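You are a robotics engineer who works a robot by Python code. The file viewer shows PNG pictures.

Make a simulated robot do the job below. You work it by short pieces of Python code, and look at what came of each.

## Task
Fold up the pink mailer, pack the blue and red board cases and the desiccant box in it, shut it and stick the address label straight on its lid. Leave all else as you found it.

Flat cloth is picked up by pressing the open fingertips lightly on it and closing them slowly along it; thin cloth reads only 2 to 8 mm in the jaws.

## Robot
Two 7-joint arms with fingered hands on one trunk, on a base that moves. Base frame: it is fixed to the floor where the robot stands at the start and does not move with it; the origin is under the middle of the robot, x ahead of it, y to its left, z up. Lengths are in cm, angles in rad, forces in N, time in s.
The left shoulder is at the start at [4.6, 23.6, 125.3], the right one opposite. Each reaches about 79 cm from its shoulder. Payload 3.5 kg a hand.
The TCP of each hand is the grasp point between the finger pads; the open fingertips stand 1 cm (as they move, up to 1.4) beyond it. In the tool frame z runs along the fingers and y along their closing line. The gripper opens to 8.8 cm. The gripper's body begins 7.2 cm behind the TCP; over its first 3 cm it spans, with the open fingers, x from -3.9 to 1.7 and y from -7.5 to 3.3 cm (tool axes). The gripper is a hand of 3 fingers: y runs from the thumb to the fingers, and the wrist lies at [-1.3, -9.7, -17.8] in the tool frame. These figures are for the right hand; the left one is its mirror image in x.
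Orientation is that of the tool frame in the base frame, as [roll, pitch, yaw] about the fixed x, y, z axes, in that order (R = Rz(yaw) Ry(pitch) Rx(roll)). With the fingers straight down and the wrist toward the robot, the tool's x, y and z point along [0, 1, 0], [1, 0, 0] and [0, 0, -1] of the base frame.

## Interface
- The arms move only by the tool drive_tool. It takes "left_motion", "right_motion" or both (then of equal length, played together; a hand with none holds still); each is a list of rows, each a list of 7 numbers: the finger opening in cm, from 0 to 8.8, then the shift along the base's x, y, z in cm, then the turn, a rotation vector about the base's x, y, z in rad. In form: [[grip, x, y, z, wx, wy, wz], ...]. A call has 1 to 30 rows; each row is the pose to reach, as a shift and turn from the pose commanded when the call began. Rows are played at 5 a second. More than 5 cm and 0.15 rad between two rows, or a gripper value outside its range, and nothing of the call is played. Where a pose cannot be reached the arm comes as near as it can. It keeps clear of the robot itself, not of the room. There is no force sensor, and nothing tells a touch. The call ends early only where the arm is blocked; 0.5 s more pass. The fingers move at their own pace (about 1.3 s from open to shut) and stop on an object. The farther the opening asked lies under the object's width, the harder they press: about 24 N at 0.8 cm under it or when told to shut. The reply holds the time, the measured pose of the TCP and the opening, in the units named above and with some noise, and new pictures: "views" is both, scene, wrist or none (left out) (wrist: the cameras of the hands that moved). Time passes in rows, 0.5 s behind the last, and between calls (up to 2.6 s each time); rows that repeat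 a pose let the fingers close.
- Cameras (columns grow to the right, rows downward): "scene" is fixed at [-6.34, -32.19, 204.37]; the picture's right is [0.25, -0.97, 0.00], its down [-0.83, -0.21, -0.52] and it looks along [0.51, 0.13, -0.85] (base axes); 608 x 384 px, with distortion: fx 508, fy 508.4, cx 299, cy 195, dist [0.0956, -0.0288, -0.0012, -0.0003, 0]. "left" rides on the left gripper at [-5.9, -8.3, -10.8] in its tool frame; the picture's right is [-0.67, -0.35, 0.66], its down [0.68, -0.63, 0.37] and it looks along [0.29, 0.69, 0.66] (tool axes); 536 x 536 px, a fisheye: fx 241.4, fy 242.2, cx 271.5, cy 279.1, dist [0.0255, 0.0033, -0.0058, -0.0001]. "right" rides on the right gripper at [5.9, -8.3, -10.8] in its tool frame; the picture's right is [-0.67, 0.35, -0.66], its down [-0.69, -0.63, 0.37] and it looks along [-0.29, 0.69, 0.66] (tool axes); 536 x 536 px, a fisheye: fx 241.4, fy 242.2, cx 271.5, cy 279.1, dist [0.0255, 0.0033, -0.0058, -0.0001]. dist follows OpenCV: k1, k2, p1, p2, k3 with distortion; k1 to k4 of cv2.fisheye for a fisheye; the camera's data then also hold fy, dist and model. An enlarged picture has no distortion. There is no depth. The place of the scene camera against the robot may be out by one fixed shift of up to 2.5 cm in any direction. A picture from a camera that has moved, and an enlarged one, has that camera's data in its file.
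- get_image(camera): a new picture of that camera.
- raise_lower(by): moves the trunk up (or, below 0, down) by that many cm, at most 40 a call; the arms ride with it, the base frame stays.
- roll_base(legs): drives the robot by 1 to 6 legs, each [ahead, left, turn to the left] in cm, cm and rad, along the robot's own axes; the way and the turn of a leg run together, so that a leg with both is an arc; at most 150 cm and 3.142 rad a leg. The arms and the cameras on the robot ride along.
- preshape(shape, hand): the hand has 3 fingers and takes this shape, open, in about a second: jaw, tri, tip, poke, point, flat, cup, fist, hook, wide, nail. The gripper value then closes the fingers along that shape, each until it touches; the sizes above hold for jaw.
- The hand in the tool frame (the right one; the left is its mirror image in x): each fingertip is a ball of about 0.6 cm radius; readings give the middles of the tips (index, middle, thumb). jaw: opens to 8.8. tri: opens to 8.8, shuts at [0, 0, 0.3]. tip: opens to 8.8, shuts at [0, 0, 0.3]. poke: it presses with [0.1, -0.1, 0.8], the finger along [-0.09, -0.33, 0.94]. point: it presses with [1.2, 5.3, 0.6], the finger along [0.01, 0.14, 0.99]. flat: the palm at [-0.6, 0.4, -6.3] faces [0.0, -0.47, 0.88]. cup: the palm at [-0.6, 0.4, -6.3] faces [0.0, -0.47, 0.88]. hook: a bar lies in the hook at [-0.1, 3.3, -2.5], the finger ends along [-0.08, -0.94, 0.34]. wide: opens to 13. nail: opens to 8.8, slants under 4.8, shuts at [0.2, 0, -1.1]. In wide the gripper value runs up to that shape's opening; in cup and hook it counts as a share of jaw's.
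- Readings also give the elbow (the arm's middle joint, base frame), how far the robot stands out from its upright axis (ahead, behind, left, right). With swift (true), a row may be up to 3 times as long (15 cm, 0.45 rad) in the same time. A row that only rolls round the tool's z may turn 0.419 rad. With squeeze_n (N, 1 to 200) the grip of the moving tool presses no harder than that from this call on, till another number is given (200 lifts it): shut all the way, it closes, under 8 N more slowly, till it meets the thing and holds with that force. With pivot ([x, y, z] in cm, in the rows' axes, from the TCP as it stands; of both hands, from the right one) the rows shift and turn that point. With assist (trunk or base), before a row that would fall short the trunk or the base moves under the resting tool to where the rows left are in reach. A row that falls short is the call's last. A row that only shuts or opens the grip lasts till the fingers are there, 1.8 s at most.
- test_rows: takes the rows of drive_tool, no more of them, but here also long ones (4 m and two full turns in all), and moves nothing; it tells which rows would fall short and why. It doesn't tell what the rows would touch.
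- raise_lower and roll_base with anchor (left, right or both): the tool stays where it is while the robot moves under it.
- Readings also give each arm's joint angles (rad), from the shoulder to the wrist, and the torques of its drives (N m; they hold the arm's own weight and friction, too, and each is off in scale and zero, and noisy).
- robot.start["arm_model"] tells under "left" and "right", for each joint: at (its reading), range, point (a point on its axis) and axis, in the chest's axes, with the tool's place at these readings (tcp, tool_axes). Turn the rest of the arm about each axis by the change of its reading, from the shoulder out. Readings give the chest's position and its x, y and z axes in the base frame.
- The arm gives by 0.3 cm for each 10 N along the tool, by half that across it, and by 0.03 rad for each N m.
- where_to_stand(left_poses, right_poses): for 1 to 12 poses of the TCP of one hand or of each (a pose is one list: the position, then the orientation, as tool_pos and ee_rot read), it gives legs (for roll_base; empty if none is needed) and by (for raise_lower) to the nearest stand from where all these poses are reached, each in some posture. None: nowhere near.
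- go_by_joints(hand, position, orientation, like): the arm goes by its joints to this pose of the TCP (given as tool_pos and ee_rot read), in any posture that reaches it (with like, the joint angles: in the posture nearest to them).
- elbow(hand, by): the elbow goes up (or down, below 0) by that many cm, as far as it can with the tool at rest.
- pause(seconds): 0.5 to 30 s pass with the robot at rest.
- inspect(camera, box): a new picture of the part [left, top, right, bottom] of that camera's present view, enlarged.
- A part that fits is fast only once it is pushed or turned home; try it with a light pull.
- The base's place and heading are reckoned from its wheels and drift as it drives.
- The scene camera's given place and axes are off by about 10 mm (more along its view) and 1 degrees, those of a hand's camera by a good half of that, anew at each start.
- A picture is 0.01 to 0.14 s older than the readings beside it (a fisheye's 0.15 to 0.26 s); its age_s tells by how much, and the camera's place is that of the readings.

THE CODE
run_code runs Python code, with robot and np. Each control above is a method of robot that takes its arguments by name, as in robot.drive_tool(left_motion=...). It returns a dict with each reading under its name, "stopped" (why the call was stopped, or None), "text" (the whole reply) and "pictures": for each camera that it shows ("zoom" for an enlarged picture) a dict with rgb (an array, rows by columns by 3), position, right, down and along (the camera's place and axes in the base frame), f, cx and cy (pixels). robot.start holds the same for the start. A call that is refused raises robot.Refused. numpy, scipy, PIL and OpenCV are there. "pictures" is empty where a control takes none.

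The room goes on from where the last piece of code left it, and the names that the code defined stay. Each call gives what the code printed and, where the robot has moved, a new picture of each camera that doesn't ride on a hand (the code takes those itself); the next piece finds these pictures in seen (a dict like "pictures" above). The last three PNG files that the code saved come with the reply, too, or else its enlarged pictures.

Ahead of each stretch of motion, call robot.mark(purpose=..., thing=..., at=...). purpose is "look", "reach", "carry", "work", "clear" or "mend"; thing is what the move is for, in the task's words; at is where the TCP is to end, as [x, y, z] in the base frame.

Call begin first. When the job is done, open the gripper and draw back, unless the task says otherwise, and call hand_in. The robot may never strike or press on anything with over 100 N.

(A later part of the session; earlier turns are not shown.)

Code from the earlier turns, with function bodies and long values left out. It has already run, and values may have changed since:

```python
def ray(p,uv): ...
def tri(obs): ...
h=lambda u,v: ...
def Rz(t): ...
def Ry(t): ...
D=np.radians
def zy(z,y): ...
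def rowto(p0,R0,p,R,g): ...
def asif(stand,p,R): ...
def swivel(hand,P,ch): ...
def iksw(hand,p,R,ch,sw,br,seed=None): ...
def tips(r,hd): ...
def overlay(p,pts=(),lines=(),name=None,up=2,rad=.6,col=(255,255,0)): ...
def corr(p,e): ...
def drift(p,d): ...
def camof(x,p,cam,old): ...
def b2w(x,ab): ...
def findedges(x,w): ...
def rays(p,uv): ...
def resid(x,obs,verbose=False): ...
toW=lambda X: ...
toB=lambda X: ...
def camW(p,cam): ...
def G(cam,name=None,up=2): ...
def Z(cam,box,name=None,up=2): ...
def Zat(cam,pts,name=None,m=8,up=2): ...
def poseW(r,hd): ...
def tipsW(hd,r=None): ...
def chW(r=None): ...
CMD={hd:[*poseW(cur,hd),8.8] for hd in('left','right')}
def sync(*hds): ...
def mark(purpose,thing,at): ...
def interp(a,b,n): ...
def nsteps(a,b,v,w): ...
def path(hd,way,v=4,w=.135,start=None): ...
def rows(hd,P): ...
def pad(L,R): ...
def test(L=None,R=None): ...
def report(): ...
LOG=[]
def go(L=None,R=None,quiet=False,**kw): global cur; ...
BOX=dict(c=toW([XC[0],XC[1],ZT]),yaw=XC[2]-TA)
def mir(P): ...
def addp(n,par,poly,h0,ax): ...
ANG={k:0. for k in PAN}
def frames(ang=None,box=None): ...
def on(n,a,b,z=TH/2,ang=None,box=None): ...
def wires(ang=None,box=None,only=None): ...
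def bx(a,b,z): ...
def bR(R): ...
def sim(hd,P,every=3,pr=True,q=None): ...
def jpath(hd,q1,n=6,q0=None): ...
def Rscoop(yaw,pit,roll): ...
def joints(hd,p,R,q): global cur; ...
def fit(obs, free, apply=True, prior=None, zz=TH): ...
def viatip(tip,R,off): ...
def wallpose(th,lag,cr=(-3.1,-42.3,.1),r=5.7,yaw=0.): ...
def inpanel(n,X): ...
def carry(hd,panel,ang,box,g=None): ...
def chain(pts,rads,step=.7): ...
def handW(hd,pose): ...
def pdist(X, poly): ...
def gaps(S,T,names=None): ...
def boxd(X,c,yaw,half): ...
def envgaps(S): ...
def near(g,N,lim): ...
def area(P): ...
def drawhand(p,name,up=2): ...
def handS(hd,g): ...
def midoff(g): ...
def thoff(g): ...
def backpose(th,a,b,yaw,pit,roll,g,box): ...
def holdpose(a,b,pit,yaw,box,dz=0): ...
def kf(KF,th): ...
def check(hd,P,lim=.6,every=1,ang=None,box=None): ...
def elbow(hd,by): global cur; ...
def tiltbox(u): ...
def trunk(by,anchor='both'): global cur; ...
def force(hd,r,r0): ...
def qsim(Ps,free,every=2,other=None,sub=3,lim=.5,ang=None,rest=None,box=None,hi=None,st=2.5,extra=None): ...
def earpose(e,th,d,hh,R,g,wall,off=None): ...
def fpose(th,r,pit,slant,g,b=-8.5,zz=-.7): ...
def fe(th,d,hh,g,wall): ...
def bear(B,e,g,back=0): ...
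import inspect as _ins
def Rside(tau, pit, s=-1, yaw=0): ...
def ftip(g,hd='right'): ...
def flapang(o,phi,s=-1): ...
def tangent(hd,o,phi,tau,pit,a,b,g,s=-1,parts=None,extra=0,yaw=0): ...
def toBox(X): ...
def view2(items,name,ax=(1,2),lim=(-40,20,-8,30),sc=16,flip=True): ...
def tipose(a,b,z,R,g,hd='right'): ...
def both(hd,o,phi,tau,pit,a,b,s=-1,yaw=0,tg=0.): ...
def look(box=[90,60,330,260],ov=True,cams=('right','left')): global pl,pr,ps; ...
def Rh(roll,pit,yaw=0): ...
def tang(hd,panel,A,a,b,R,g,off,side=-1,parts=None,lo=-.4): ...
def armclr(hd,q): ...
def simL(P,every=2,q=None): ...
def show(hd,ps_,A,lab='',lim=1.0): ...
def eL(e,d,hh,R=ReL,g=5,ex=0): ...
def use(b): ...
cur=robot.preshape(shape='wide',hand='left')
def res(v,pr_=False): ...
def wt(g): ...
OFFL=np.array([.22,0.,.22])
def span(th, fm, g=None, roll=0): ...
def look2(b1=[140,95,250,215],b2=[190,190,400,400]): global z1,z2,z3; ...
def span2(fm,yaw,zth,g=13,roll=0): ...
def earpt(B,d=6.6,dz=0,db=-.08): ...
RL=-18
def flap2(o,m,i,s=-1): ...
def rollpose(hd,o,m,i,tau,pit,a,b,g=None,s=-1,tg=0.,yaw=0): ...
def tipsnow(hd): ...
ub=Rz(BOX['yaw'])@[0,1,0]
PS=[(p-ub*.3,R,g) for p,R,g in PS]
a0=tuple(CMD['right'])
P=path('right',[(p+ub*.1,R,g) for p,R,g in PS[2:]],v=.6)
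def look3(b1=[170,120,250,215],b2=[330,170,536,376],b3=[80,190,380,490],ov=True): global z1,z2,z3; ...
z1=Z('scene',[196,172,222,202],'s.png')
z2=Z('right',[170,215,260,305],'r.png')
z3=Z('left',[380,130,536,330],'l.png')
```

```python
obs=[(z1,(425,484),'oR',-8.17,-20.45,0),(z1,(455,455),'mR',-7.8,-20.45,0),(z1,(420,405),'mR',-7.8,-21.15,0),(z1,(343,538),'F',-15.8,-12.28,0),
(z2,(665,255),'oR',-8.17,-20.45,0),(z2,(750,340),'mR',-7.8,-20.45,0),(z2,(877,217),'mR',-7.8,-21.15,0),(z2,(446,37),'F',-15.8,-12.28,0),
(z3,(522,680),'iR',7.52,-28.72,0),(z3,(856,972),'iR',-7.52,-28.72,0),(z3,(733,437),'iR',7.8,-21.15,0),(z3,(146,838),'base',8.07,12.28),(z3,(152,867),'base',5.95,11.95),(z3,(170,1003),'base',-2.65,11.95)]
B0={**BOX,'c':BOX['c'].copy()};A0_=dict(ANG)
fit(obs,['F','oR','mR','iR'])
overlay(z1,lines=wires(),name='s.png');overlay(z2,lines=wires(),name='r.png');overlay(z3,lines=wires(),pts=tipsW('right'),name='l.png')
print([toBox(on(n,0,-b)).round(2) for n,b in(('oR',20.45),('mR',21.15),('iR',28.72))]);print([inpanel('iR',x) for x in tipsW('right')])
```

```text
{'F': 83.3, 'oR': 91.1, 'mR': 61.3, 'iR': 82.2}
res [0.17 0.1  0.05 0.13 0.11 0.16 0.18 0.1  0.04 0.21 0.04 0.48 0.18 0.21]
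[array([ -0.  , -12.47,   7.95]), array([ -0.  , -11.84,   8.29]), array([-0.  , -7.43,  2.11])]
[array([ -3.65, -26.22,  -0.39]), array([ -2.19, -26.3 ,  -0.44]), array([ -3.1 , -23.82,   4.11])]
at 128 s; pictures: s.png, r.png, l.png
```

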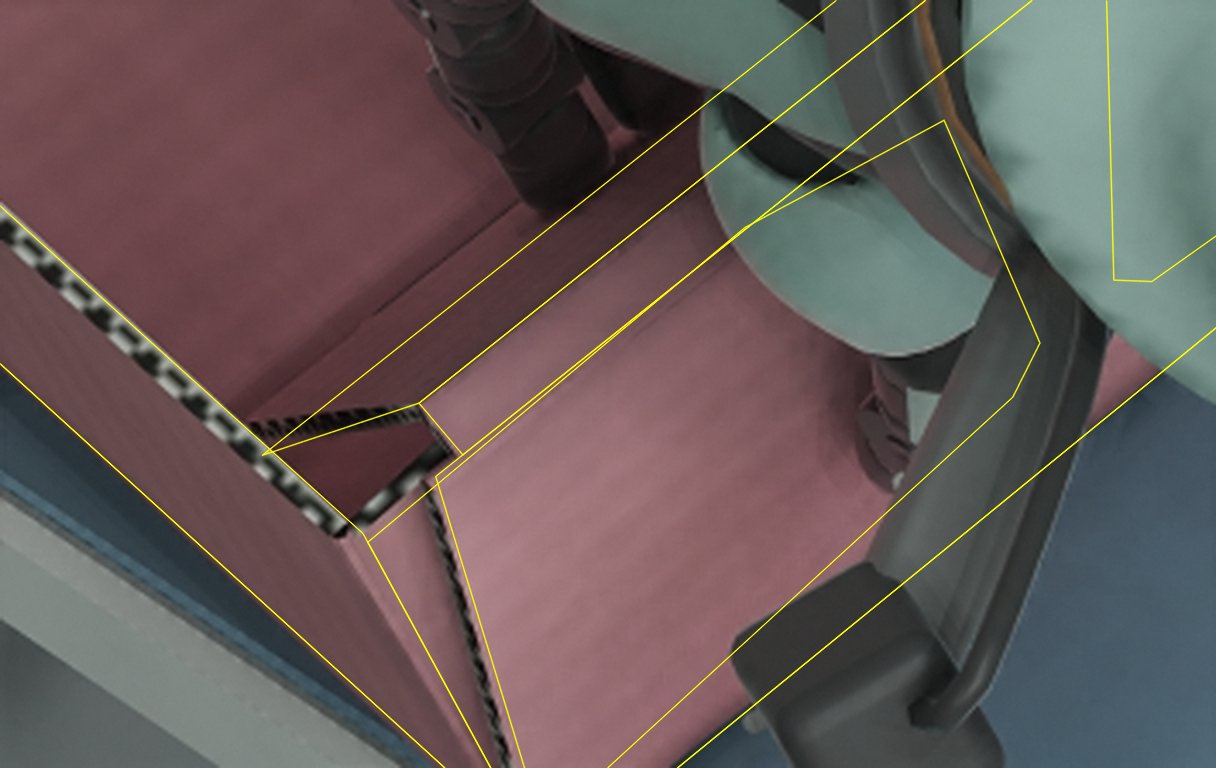

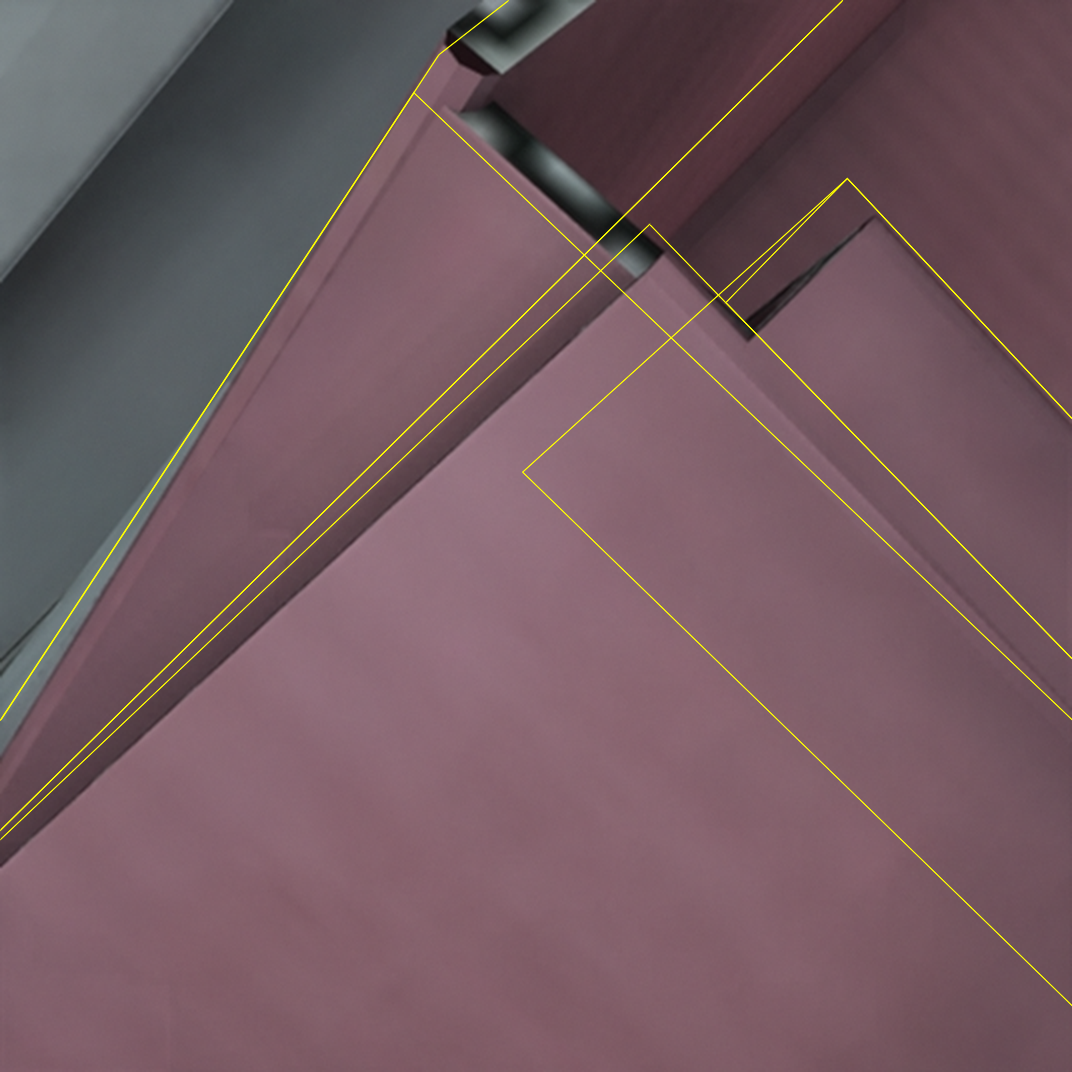

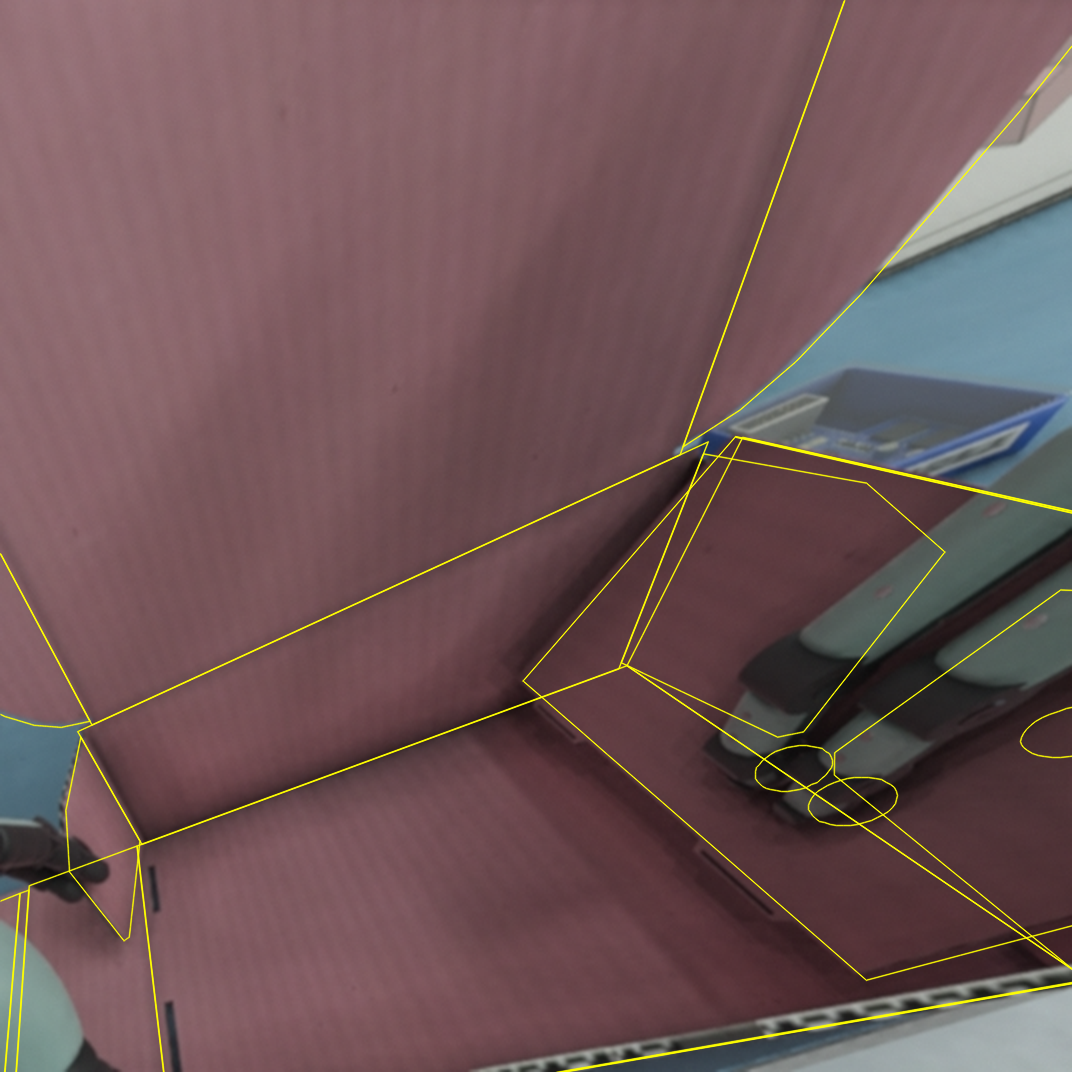

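```python
def ona(p,uv,a):
    d=ray(p,h(*uv))@Rz(BOX['yaw']);o=toBox(p['position']);return o+d*(a-o[0])/d[0]
def onb(p,uv,b):
    d=ray(p,h(*uv))@Rz(BOX['yaw']);o=toBox(p['position']);return o+d*(b-o[1])/d[1]
print(toBox(z1['position']),toBox(z2['position']),toBox(z3['position']))
for a in(-7.8,):
    A_,B_,C_=[ona(z1,uv,a) for uv in((455,455),(420,405),(255,424))];print(A_,B_,C_,B_-A_)
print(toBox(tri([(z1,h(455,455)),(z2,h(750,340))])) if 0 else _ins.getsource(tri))
for nm,u1,u2 in(('bridge root',(455,455),(750,340)),('bridge end',(420,405),(877,217)),('oR corner',(425,484),(665,255)),('F corner',(343,538),(446,37)),('ear root',(356,535),(447,108))):
    o1,d1=z1['position'],ray(z1,h(*u1));o2,d2=z2['position'],ray(z2,h(*u2))
    t=np.linalg.lstsq(np.c_[d1,-d2],o2-o1,rcond=None)[0];print(nm,toBox(o2+t[1]*d2),np.linalg.norm(o1+t[0]*d1-o2-t[1]*d2))
z4=Z('right',[300,330,420,450],'r.png')
```

```text
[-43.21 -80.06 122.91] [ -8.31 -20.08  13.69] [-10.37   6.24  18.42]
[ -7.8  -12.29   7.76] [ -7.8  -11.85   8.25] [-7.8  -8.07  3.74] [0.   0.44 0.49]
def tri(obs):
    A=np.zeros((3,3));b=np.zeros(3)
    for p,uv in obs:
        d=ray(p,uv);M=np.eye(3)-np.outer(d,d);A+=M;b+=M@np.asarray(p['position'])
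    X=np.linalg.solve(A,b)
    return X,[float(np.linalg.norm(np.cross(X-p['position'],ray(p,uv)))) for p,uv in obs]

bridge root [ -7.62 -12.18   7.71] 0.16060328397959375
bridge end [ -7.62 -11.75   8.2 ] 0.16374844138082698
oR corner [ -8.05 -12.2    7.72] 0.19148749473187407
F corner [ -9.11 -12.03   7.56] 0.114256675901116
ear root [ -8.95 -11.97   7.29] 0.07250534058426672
at 128 s; pictures: r.png
```

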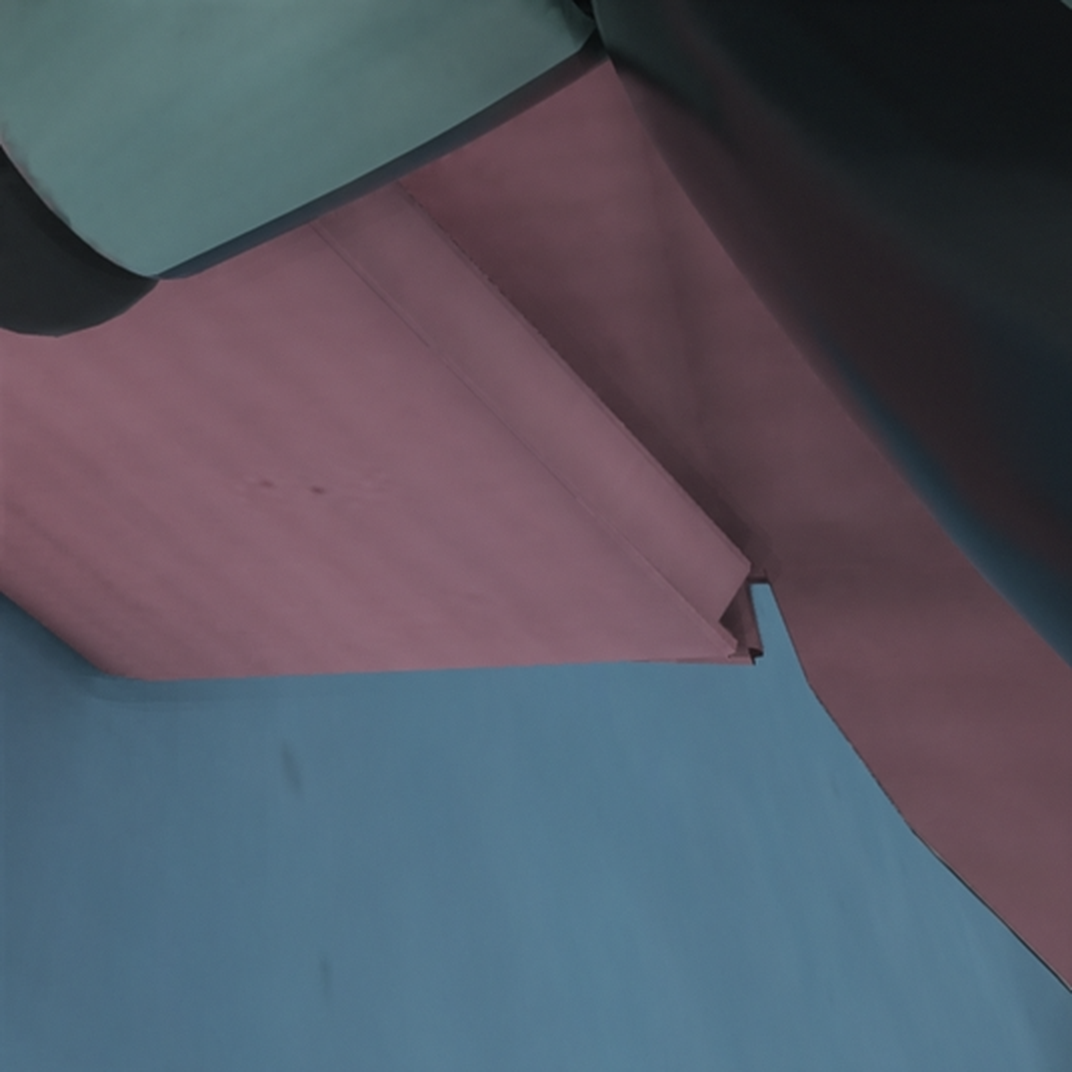

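```python
ANG.update(F=81.3,mR=40,iR=103)
def rigid(hd,about,dpos,rot):
    p,R,g=CMD[hd];c=bx(*about);Q=bR(rot)@Rz(-BOX['yaw'])
    return (c+Rz(BOX['yaw'])@np.array(dpos,float)+Q@(p-c),Q@R,g)
tL=rigid('left',(1.23,13.06,5.77),(-.6,-.8,-.8),Rz(D(5.5))@Ry(D(-1.)))
PL=[tuple(CMD['left'])]+interp(tuple(CMD['left']),tL,6)
PR=interp(tuple(CMD['right']),rigid('right',(0,0,0),(0,.3,.38),np.eye(3)),2)
mark('work','pink mailer (hold back and front wall upright)',tL[0])
go(L=PL,R=PR)
print(cur['left_fingertips'],toBox(tipsW('left')),toBox(tipsW('right')))
ANG.update(F=87,B=88)
look2(b2=[190,200,420,400]);overlay(z3,lines=wires(),name='l.png');
```

```text
msg ["left joints allow a turn about the tool's z of: [4.887, -1.396]", "right joints allow a turn about the tool's z of: [1.745, -4.189]"]
t 130.1
  left W [  6.06 -30.63   4.77] err [ 0.25 -0.1   0.09] [-0.3 -0.1 -0.2] open 11.53 elb [-30. -19.  13.] 
     q [0.482, 0.421, -0.316, 1.829, 0.96, -1.632, 1.196] tq [10.35, 2.17, 2.55, 4.07, -0.09, 0.31, -0.02]
  right W [  5.1  -50.9    4.37] err [-0.02  0.03  0.03] [ 0.3 -0.3 -0.2] open 3.59 elb [ -8. -88.  17.] 
     q [0.651, 0.639, -0.707, 1.845, 1.358, -1.211, 0.075] tq [6.45, 6.67, 2.75, 1.83, -0.13, -0.59, -0.15]
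[[-0.55, 6.1, -0.51], [0.87, 6.26, -0.59], [0.05, -5.99, -0.33]] [[  0.77  11.32   4.93]
 [  0.32  12.63   4.54]
 [-10.46   6.84   5.56]] [[ -3.57  -8.59   4.26]
 [ -2.23  -8.65   4.31]
 [ -3.07 -13.62   3.86]]
at 131 s; pictures: scene, s.png, r.png, l.png
```

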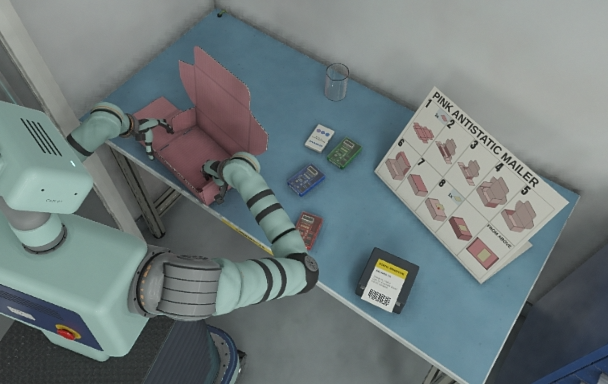

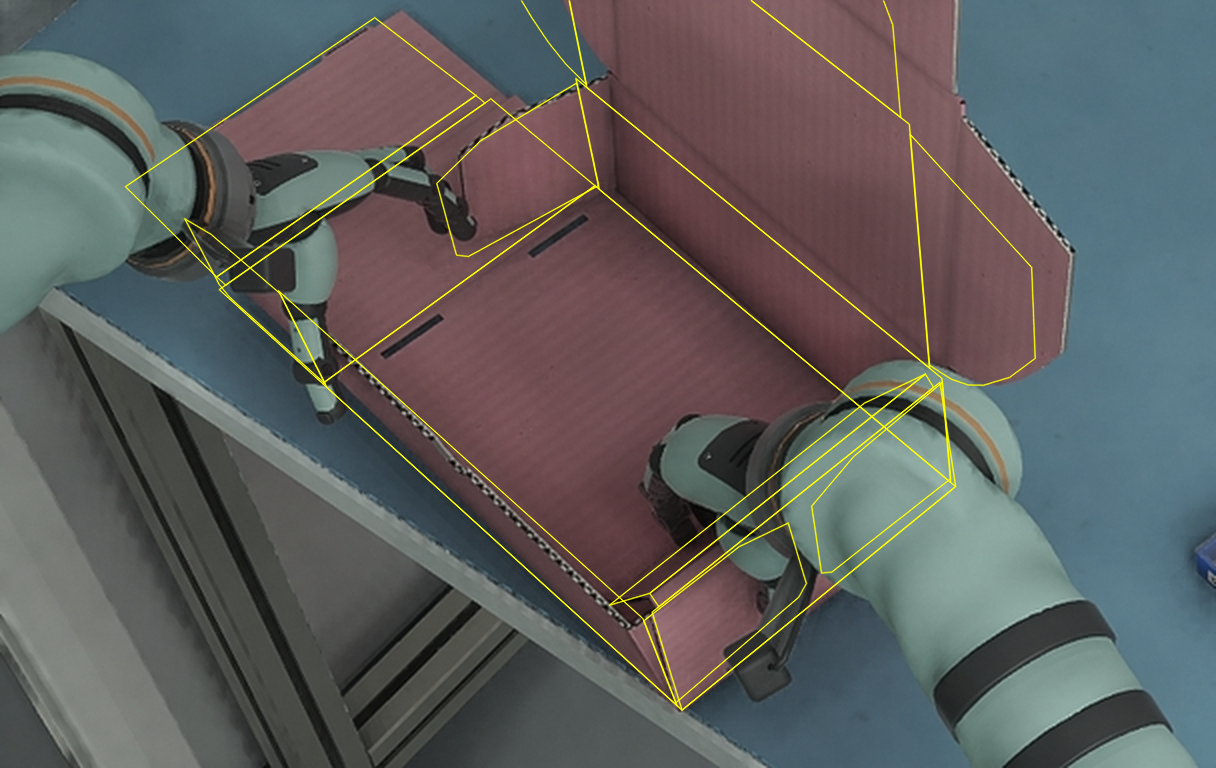

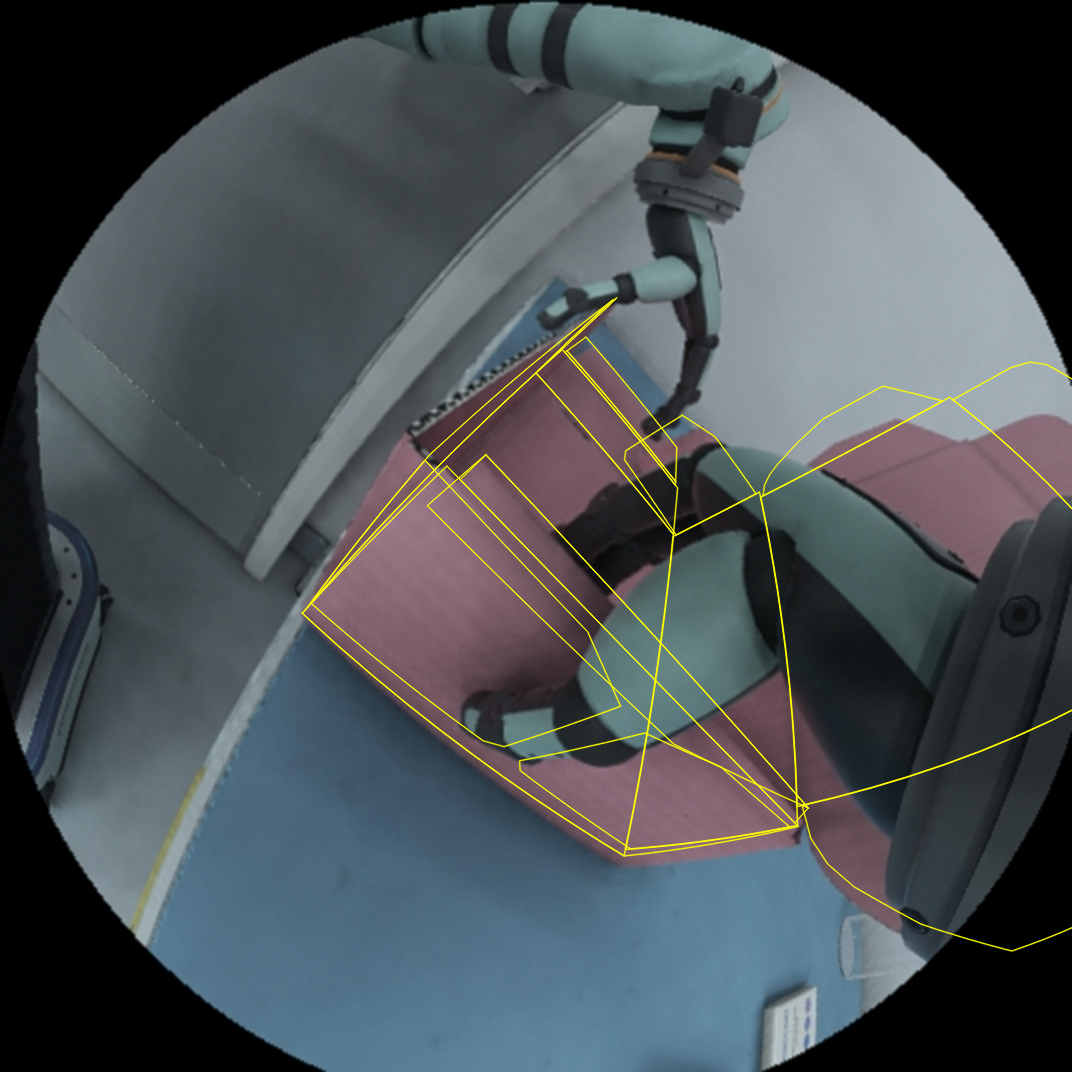

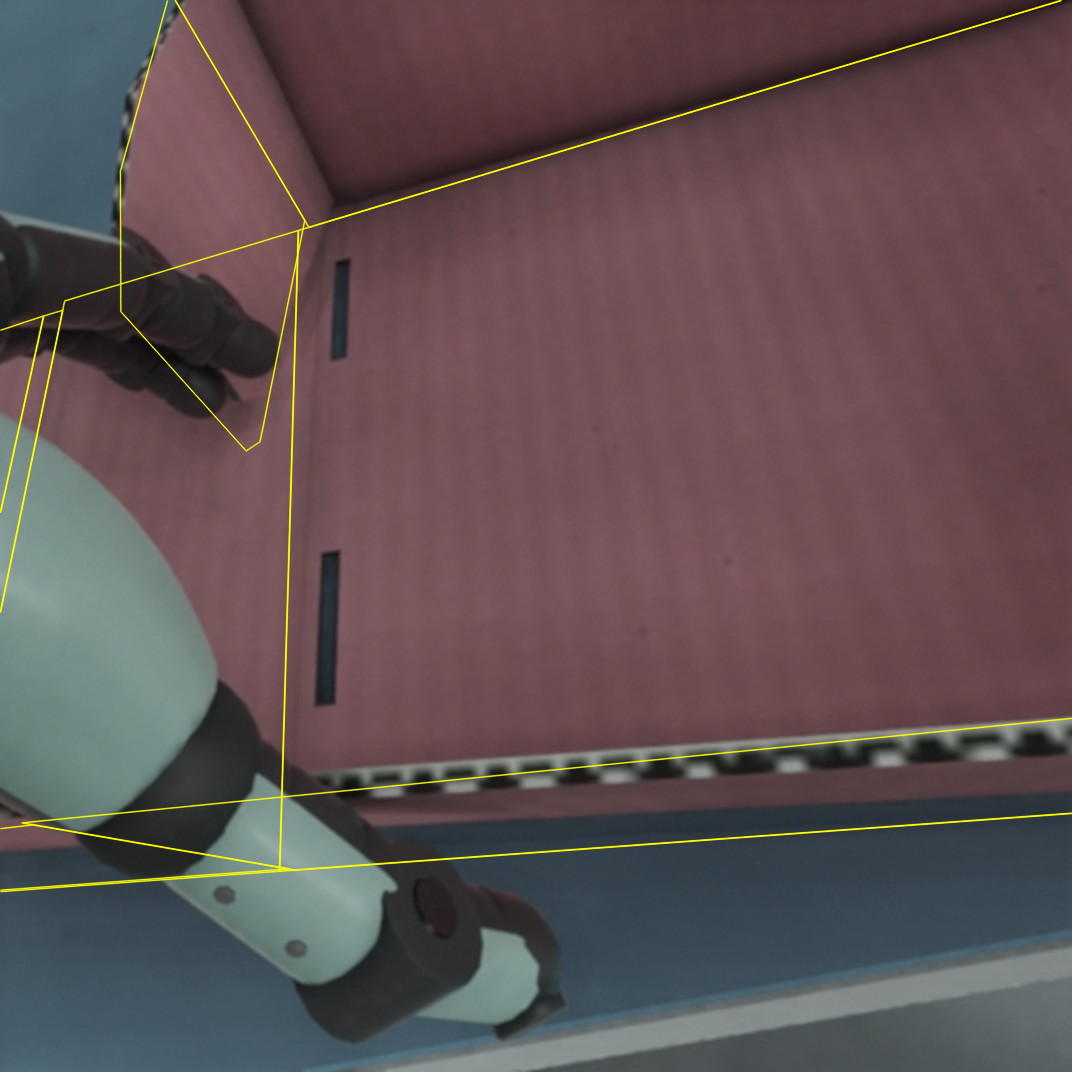

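```python
obs=[(z1,(402,11),'iL',7.52,28.72),(z1,(586,217),'base',5.95,11.95),(z1,(531,254),'base',2.65,11.95),(z1,(441,317),'base',-2.65,11.95),(z1,(384,355),'base',-5.95,11.95),(z1,(1074,250),'wR',28.55,-18.33,.1),(z1,(1064,351),'wR',22.75,-18.33,.1),(z1,(627,628),'F',-15.8,-12.28,.1),(z1,(607,76),'eBL',15.6,12.28,.1),(z1,(503,120),'eBL',15.2,17.5,.1),(z1,(461,155),'eBL',14.05,20.05,.1),
(z3,(343,261),'base',5.95,11.95),(z3,(339,358),'base',2.65,11.95),(z3,(331,552),'base',-2.65,11.95),(z3,(325,704),'base',-5.95,11.95),(z3,(333,203),'base',8.07,12.28),(z3,(131,96),'eBL',15.2,17.5,.1),
(pl_ if 0 else z2,(406,431),'F',-15.8,-12.28,0),(z2,(619,867),'oR',8.17,-12.6,0),(z2,(303,615),'oR',-8.17,-12.6,0)]
fit(obs,['n','l','yaw','F','B','eBL'])
print(toBox(tipsW('left')),toBox(tipsW('right')));print([inpanel('eBL',x) for x in tipsW('left')[:2]],inpanel('F',tipsW('left')[2]))
overlay(z1,lines=wires(),name='r.png')
z3=Z('left',[200,225,290,315],'l.png');z1=Z('scene',[150,110,200,155],'s.png')
```

```text
{'n': 10.0, 'l': -40.8, 'yaw': -9.8, 'F': 82.5, 'B': 82.5, 'eBL': 80.1}
res [0.1  0.06 0.02 0.05 0.05 0.19 0.13 0.22 0.12 0.19 0.14 0.2  0.15 0.11 0.09 0.14 0.08 0.13 0.13 0.22]
[[  0.09  11.71   4.93]
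 [ -0.39  13.     4.54]
 [-10.99   6.89   5.56]] [[ -3.64  -8.32   4.26]
 [ -2.29  -8.34   4.31]
 [ -2.99 -13.34   3.86]]
[array([11.9 , 20.69,  2.14]), array([11.44, 21.34,  0.95])] [-13.95   6.89  -1.98]
at 131 s; pictures: r.png, l.png, s.png
```

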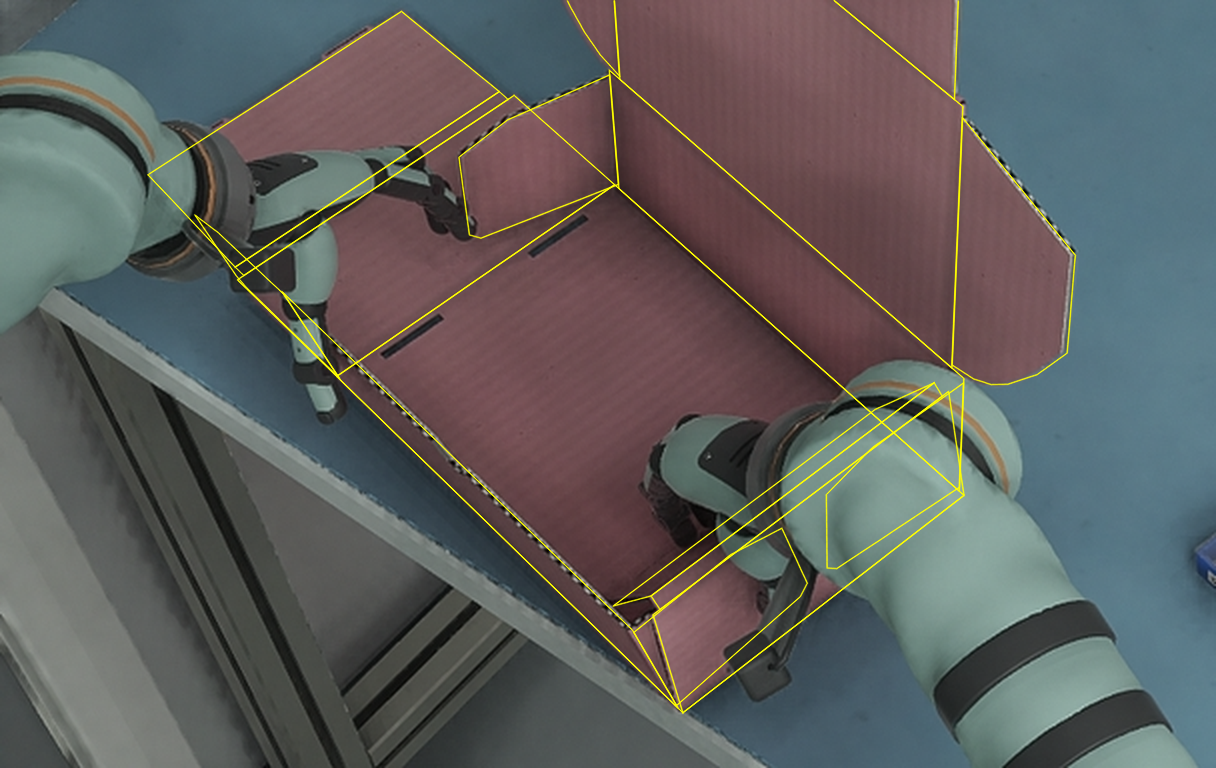

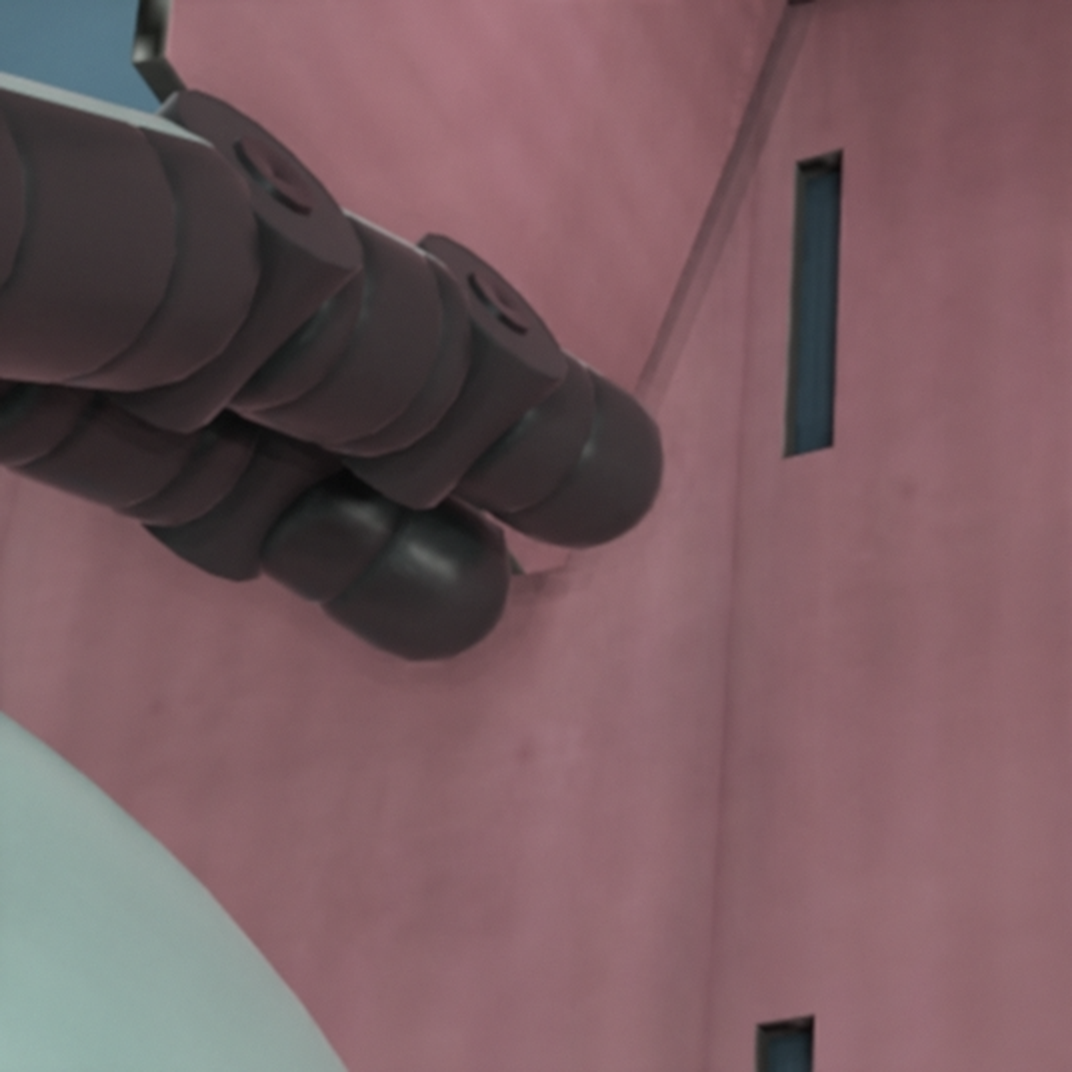

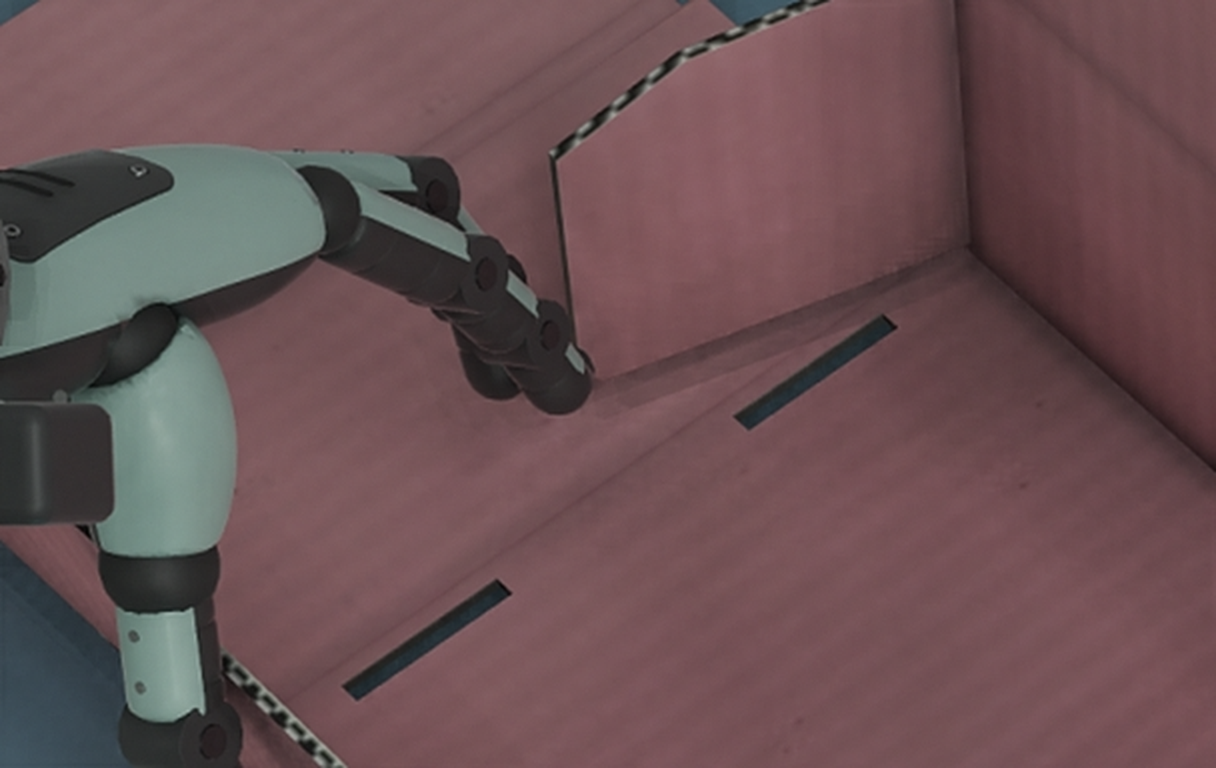

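```python
def earpt2(B,e,d,dz=0,da=0,db=-.1): return toBox(on('eBL',8.17+7.03-max(0,d-5.22)*.451,12.28+d,.1,{'B':B,'eBL':e}))+[da,db,dz]
w0=(CMD['left'][0]+[0,.6,2.3],CMD['left'][1],13)
ws=[span2(earpt2(82.5,80,5.7,1.4),10,9.1,13,RL),span2(earpt2(82.5,80,5.7,.15),10,8.7,13,RL),span2(earpt2(86,84,5.7,-.6,.1),11,8.4,13,RL),span2(earpt2(90.5,87,5.7,-1.2,.2),12,8.2,13,RL),span2(earpt2(90.5,87,5.7,-1.2,.15),12,7.55,13,RL)]
IPt=np.array([0,-5.34,-2.19])
for q_ in ws: print(toBox(q_[0]+OFFL+wt(13)@q_[1].T).round(2).tolist(),'IP',toBox(q_[0]+OFFL+q_[1]@IPt))
print(toBox(on('F',-15.8,9,.1)))
P=path('left',[(*w0,1.3),(*ws[0],1.6),(*ws[1],.7),(*ws[2],.65),(*ws[3],.65),(*ws[4],.4)]);P=[(p,R,13) for p,R,g in P];simL(P,3);print(len(P))
mark('mend','pink mailer (hold back and front wall upright)',ws[-1][0])
go(L=P)
print(cur['left_fingertips'],toBox(tipsW('left')),toBox(tipsW('right')))
ANG.update(B=90,eBL=87)
look2(b2=[190,200,420,400]);overlay(z3,lines=wires(),name='l.png');
```

```text
[[3.56, 12.45, 9.2], [3.43, 13.89, 8.77], [-10.51, 10.7, 9.1]] IP [-8.79 11.24  9.96]
[[3.58, 12.45, 7.95], [3.41, 13.89, 7.52], [-10.48, 10.71, 8.7]] IP [-8.71 11.25  9.45]
[[3.2, 12.06, 6.91], [2.99, 13.49, 6.47], [-10.77, 10.08, 8.4]] IP [-8.98 10.67  9.05]
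[[2.75, 11.77, 5.88], [2.49, 13.19, 5.44], [-11.07, 9.57, 8.2]] IP [-9.25 10.19  8.74]
[[2.69, 11.76, 5.88], [2.45, 13.19, 5.44], [-11.22, 9.55, 7.55]] IP [-9.43 10.17  8.18]
[-9.17  9.    7.66]
  2 [ 0.53  0.46 -0.29  1.81  1.06 -1.63  1.09] err 0.0 elb [-29. -18.  14.] wr [ -3. -25.  24.] handle 8.3 post 14.0 maxl -17.9
  5 [ 0.59  0.5  -0.29  1.68  1.21 -1.53  0.8 ] err 0.0 elb [-28. -17.  15.] wr [ -1. -22.  24.] handle 6.4 post 11.7 maxl -16.9
  8 [ 0.62  0.49 -0.32  1.65  1.23 -1.59  0.87] err 0.0 elb [-27. -17.  15.] wr [ -0. -23.  24.] handle 6.5 post 12.0 maxl -17.1
  11 [ 0.6   0.48 -0.33  1.66  1.21 -1.59  0.89] err 0.0 elb [-28. -17.  15.] wr [ -1. -23.  23.] handle 7.0 post 12.4 maxl -17.3
12
  msg ["left joints allow a turn about the tool's z of: [1.745, -1.745]"]
t 134.4
  left W [  7.66 -29.69   6.16] err [0.4  0.09 0.9 ] [ 0.  -3.4 -0.1] open 12.96 elb [-28. -17.  15.] 
     q [0.583, 0.492, -0.312, 1.691, 1.187, -1.546, 0.864] tq [1.86, 3.23, -2.35, -2.69, -0.22, -1.92, 0.13]
  right W [  5.05 -50.75   4.42] err [-0.07  0.18  0.08] [ 0.1 -0.4 -0.3] open 3.51 elb [ -8. -88.  17.] 
     q [0.653, 0.637, -0.709, 1.836, 1.356, -1.211, 0.073] tq [7.07, 5.1, 2.46, 2.55, 0.32, -0.34, -0.09]
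[[-0.75, 7.68, -1.75], [0.91, 7.08, -1.13], [0.02, -7.14, -1.36]] [[  3.51  11.82   7.6 ]
 [  2.6   13.06   6.53]
 [-11.18   9.7    7.87]] [[ -3.71  -8.18   4.3 ]
 [ -2.38  -8.16   4.32]
 [ -3.11 -13.09   3.9 ]]
at 134 s; pictures: scene, s.png, r.png, l.png
```

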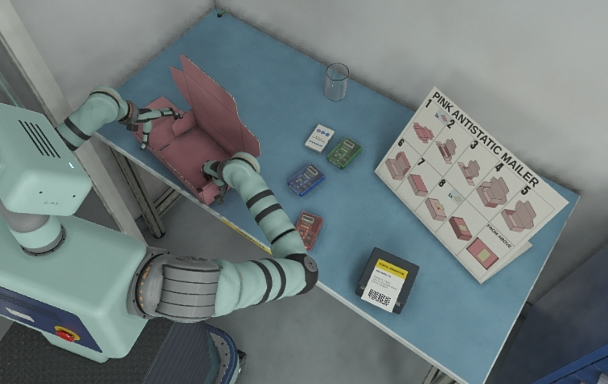

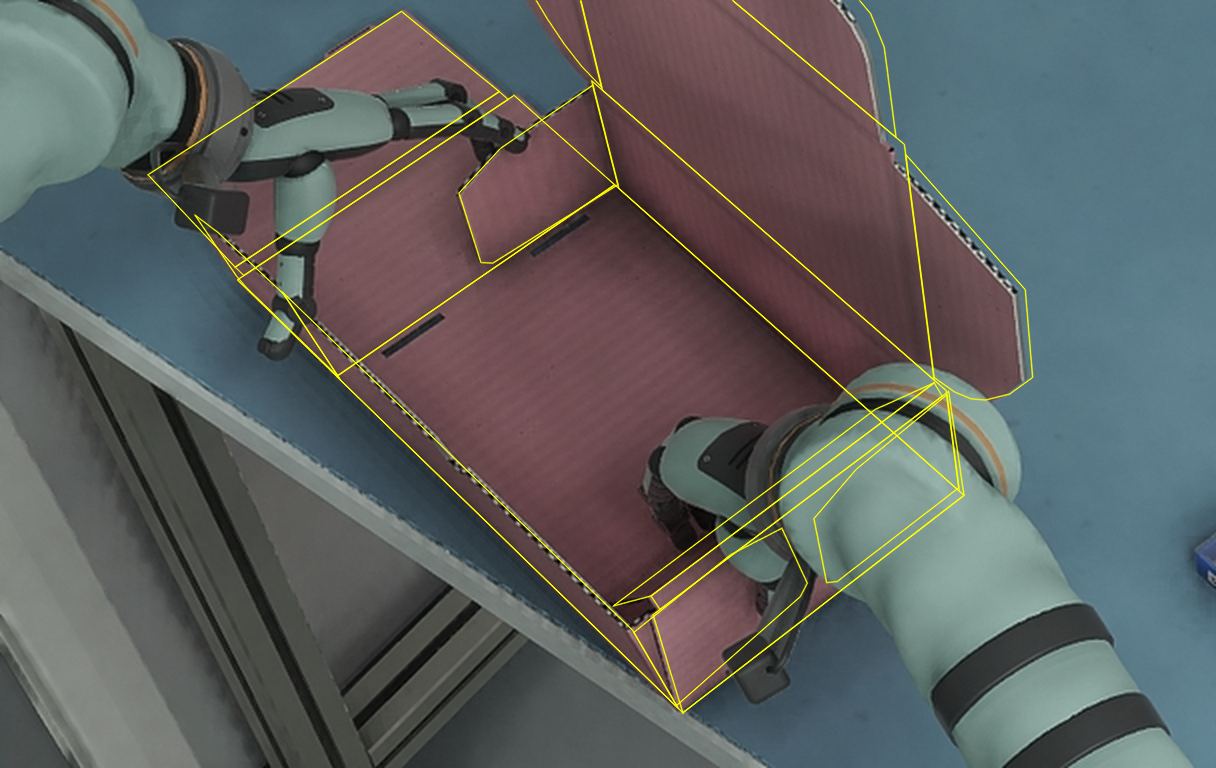

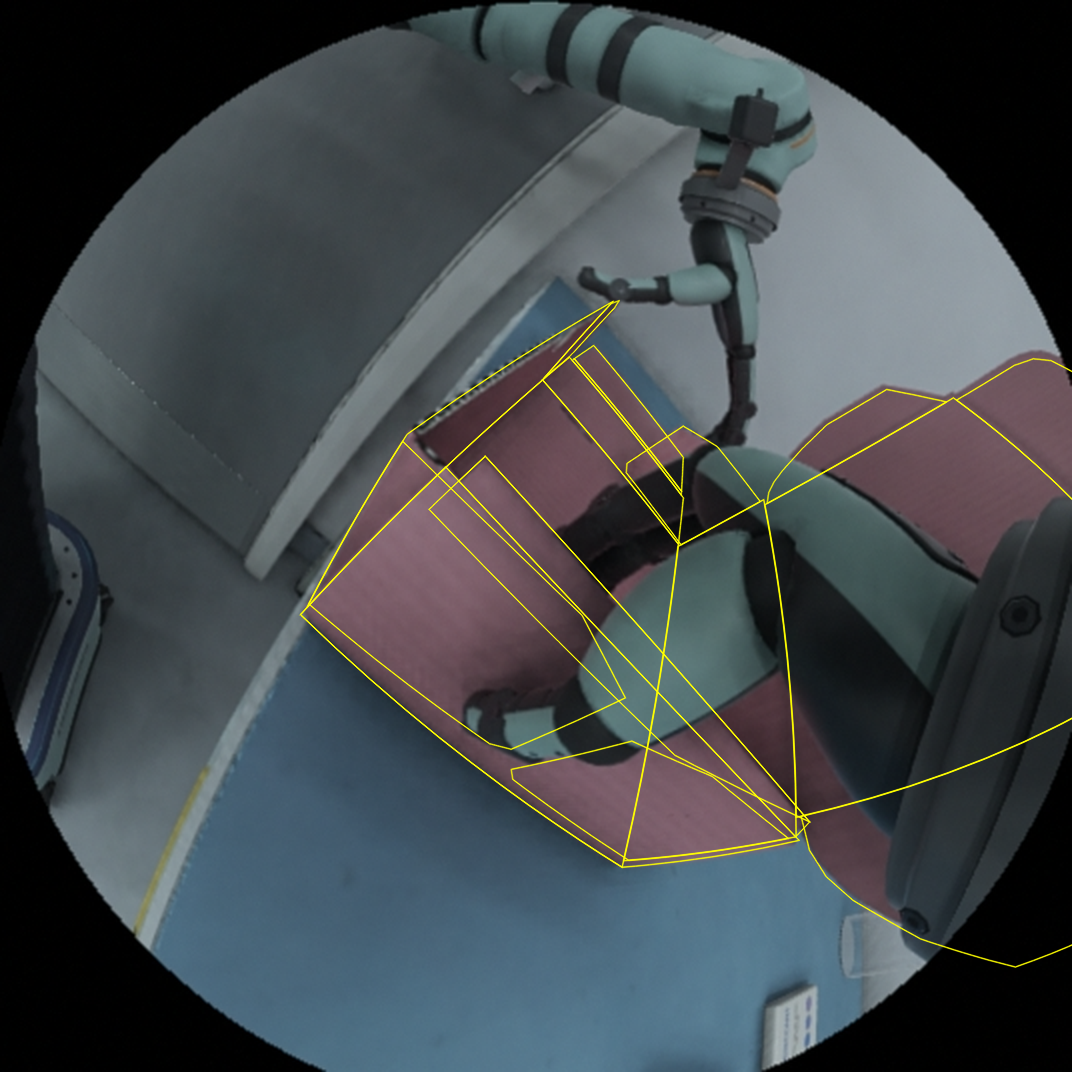

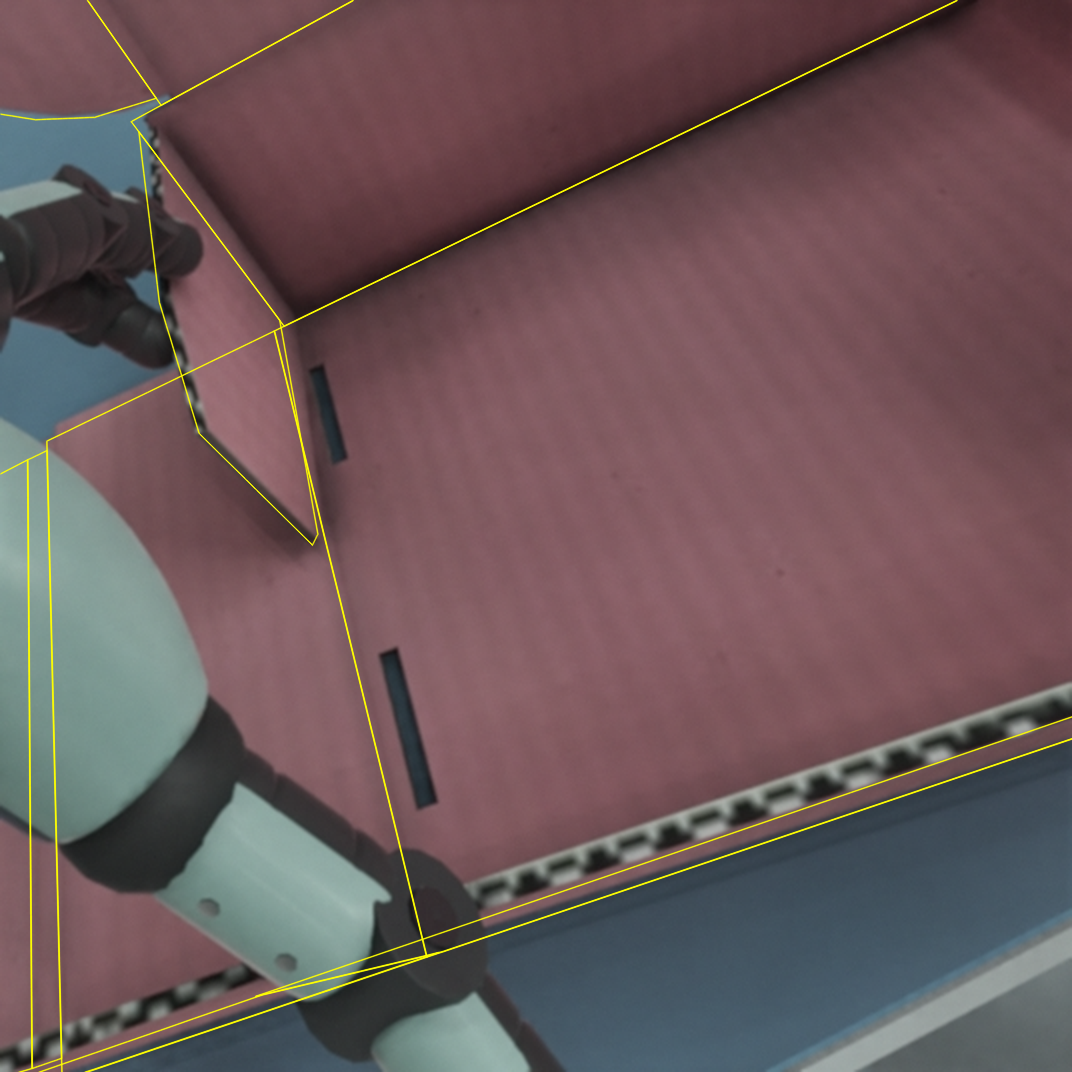

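```python
p_,R_=poseW(cur,'left');print('IP now',toBox(p_+R_@IPt))
om=np.array([-.12,.72,-.22])
T1=span2(np.array([2.75,11.8,6.5])+om,12,7.25,13,RL);T2=span2(np.array([3.5,11.8,7.1])+om,12,7.25,13,RL)
for q_ in (T1,T2): print(toBox(q_[0]+OFFL+wt(13)@q_[1].T).round(2).tolist(),'IP',toBox(q_[0]+OFFL+q_[1]@IPt))
P=interp(tuple(CMD['left']),T1,2)+interp(T1,T2,3)
mark('work','pink mailer (hold back and front wall upright)',T2[0])
go(L=P)
p_,R_=poseW(cur,'left');print(cur['left_fingertips'],toBox(tipsW('left')),toBox(p_+R_@IPt),toBox(tipsW('right')))
ANG.update(B=91,F=87.5)
look2(b2=[190,200,420,400]);overlay(z3,lines=wires(),name='l.png');
```

```text
IP now [-9.41 10.28  8.55]
[[2.74, 11.8, 6.5], [2.52, 13.24, 6.06], [-11.25, 9.57, 7.25]] IP [-9.5  10.18  8.  ]
[[3.48, 11.8, 7.09], [3.28, 13.24, 6.67], [-10.53, 9.56, 7.25]] IP [-8.81 10.17  8.08]
  msg ["left joints allow a turn about the tool's z of: [2.094, -1.92]"]
t 135.9
  left W [  8.26 -29.88   6.1 ] err [ 0.14 -0.    0.39] [-0.2  0.6 -0.2] open 12.84 elb [-28. -18.  15.] 
     q [0.572, 0.483, -0.311, 1.695, 1.147, -1.492, 0.827] tq [9.89, 2.88, 1.03, 1.81, -0.3, 0.2, -0.05]
  right W [  5.06 -50.71   4.39] err [-0.06  0.21  0.05] [ 0.1 -0.4 -0.2] open 3.69 elb [ -8. -88.  18.] 
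     q [0.653, 0.639, -0.71, 1.841, 1.358, -1.215, 0.077] tq [7.46, 5.28, 3.49, 2.52, 0.02, 0.0, -0.09]
[[-0.37, 6.36, -0.77], [0.91, 7.08, -1.13], [-0.19, -7.21, -1.37]] [[  2.75  11.52   6.81]
 [  3.21  12.96   6.74]
 [-10.65   9.41   7.62]] [-8.87 10.18  8.29] [[ -3.63  -8.19   4.43]
 [ -2.32  -8.17   4.32]
 [ -3.1  -13.05   3.88]]
at 136 s; pictures: scene, s.png, r.png, l.png
```

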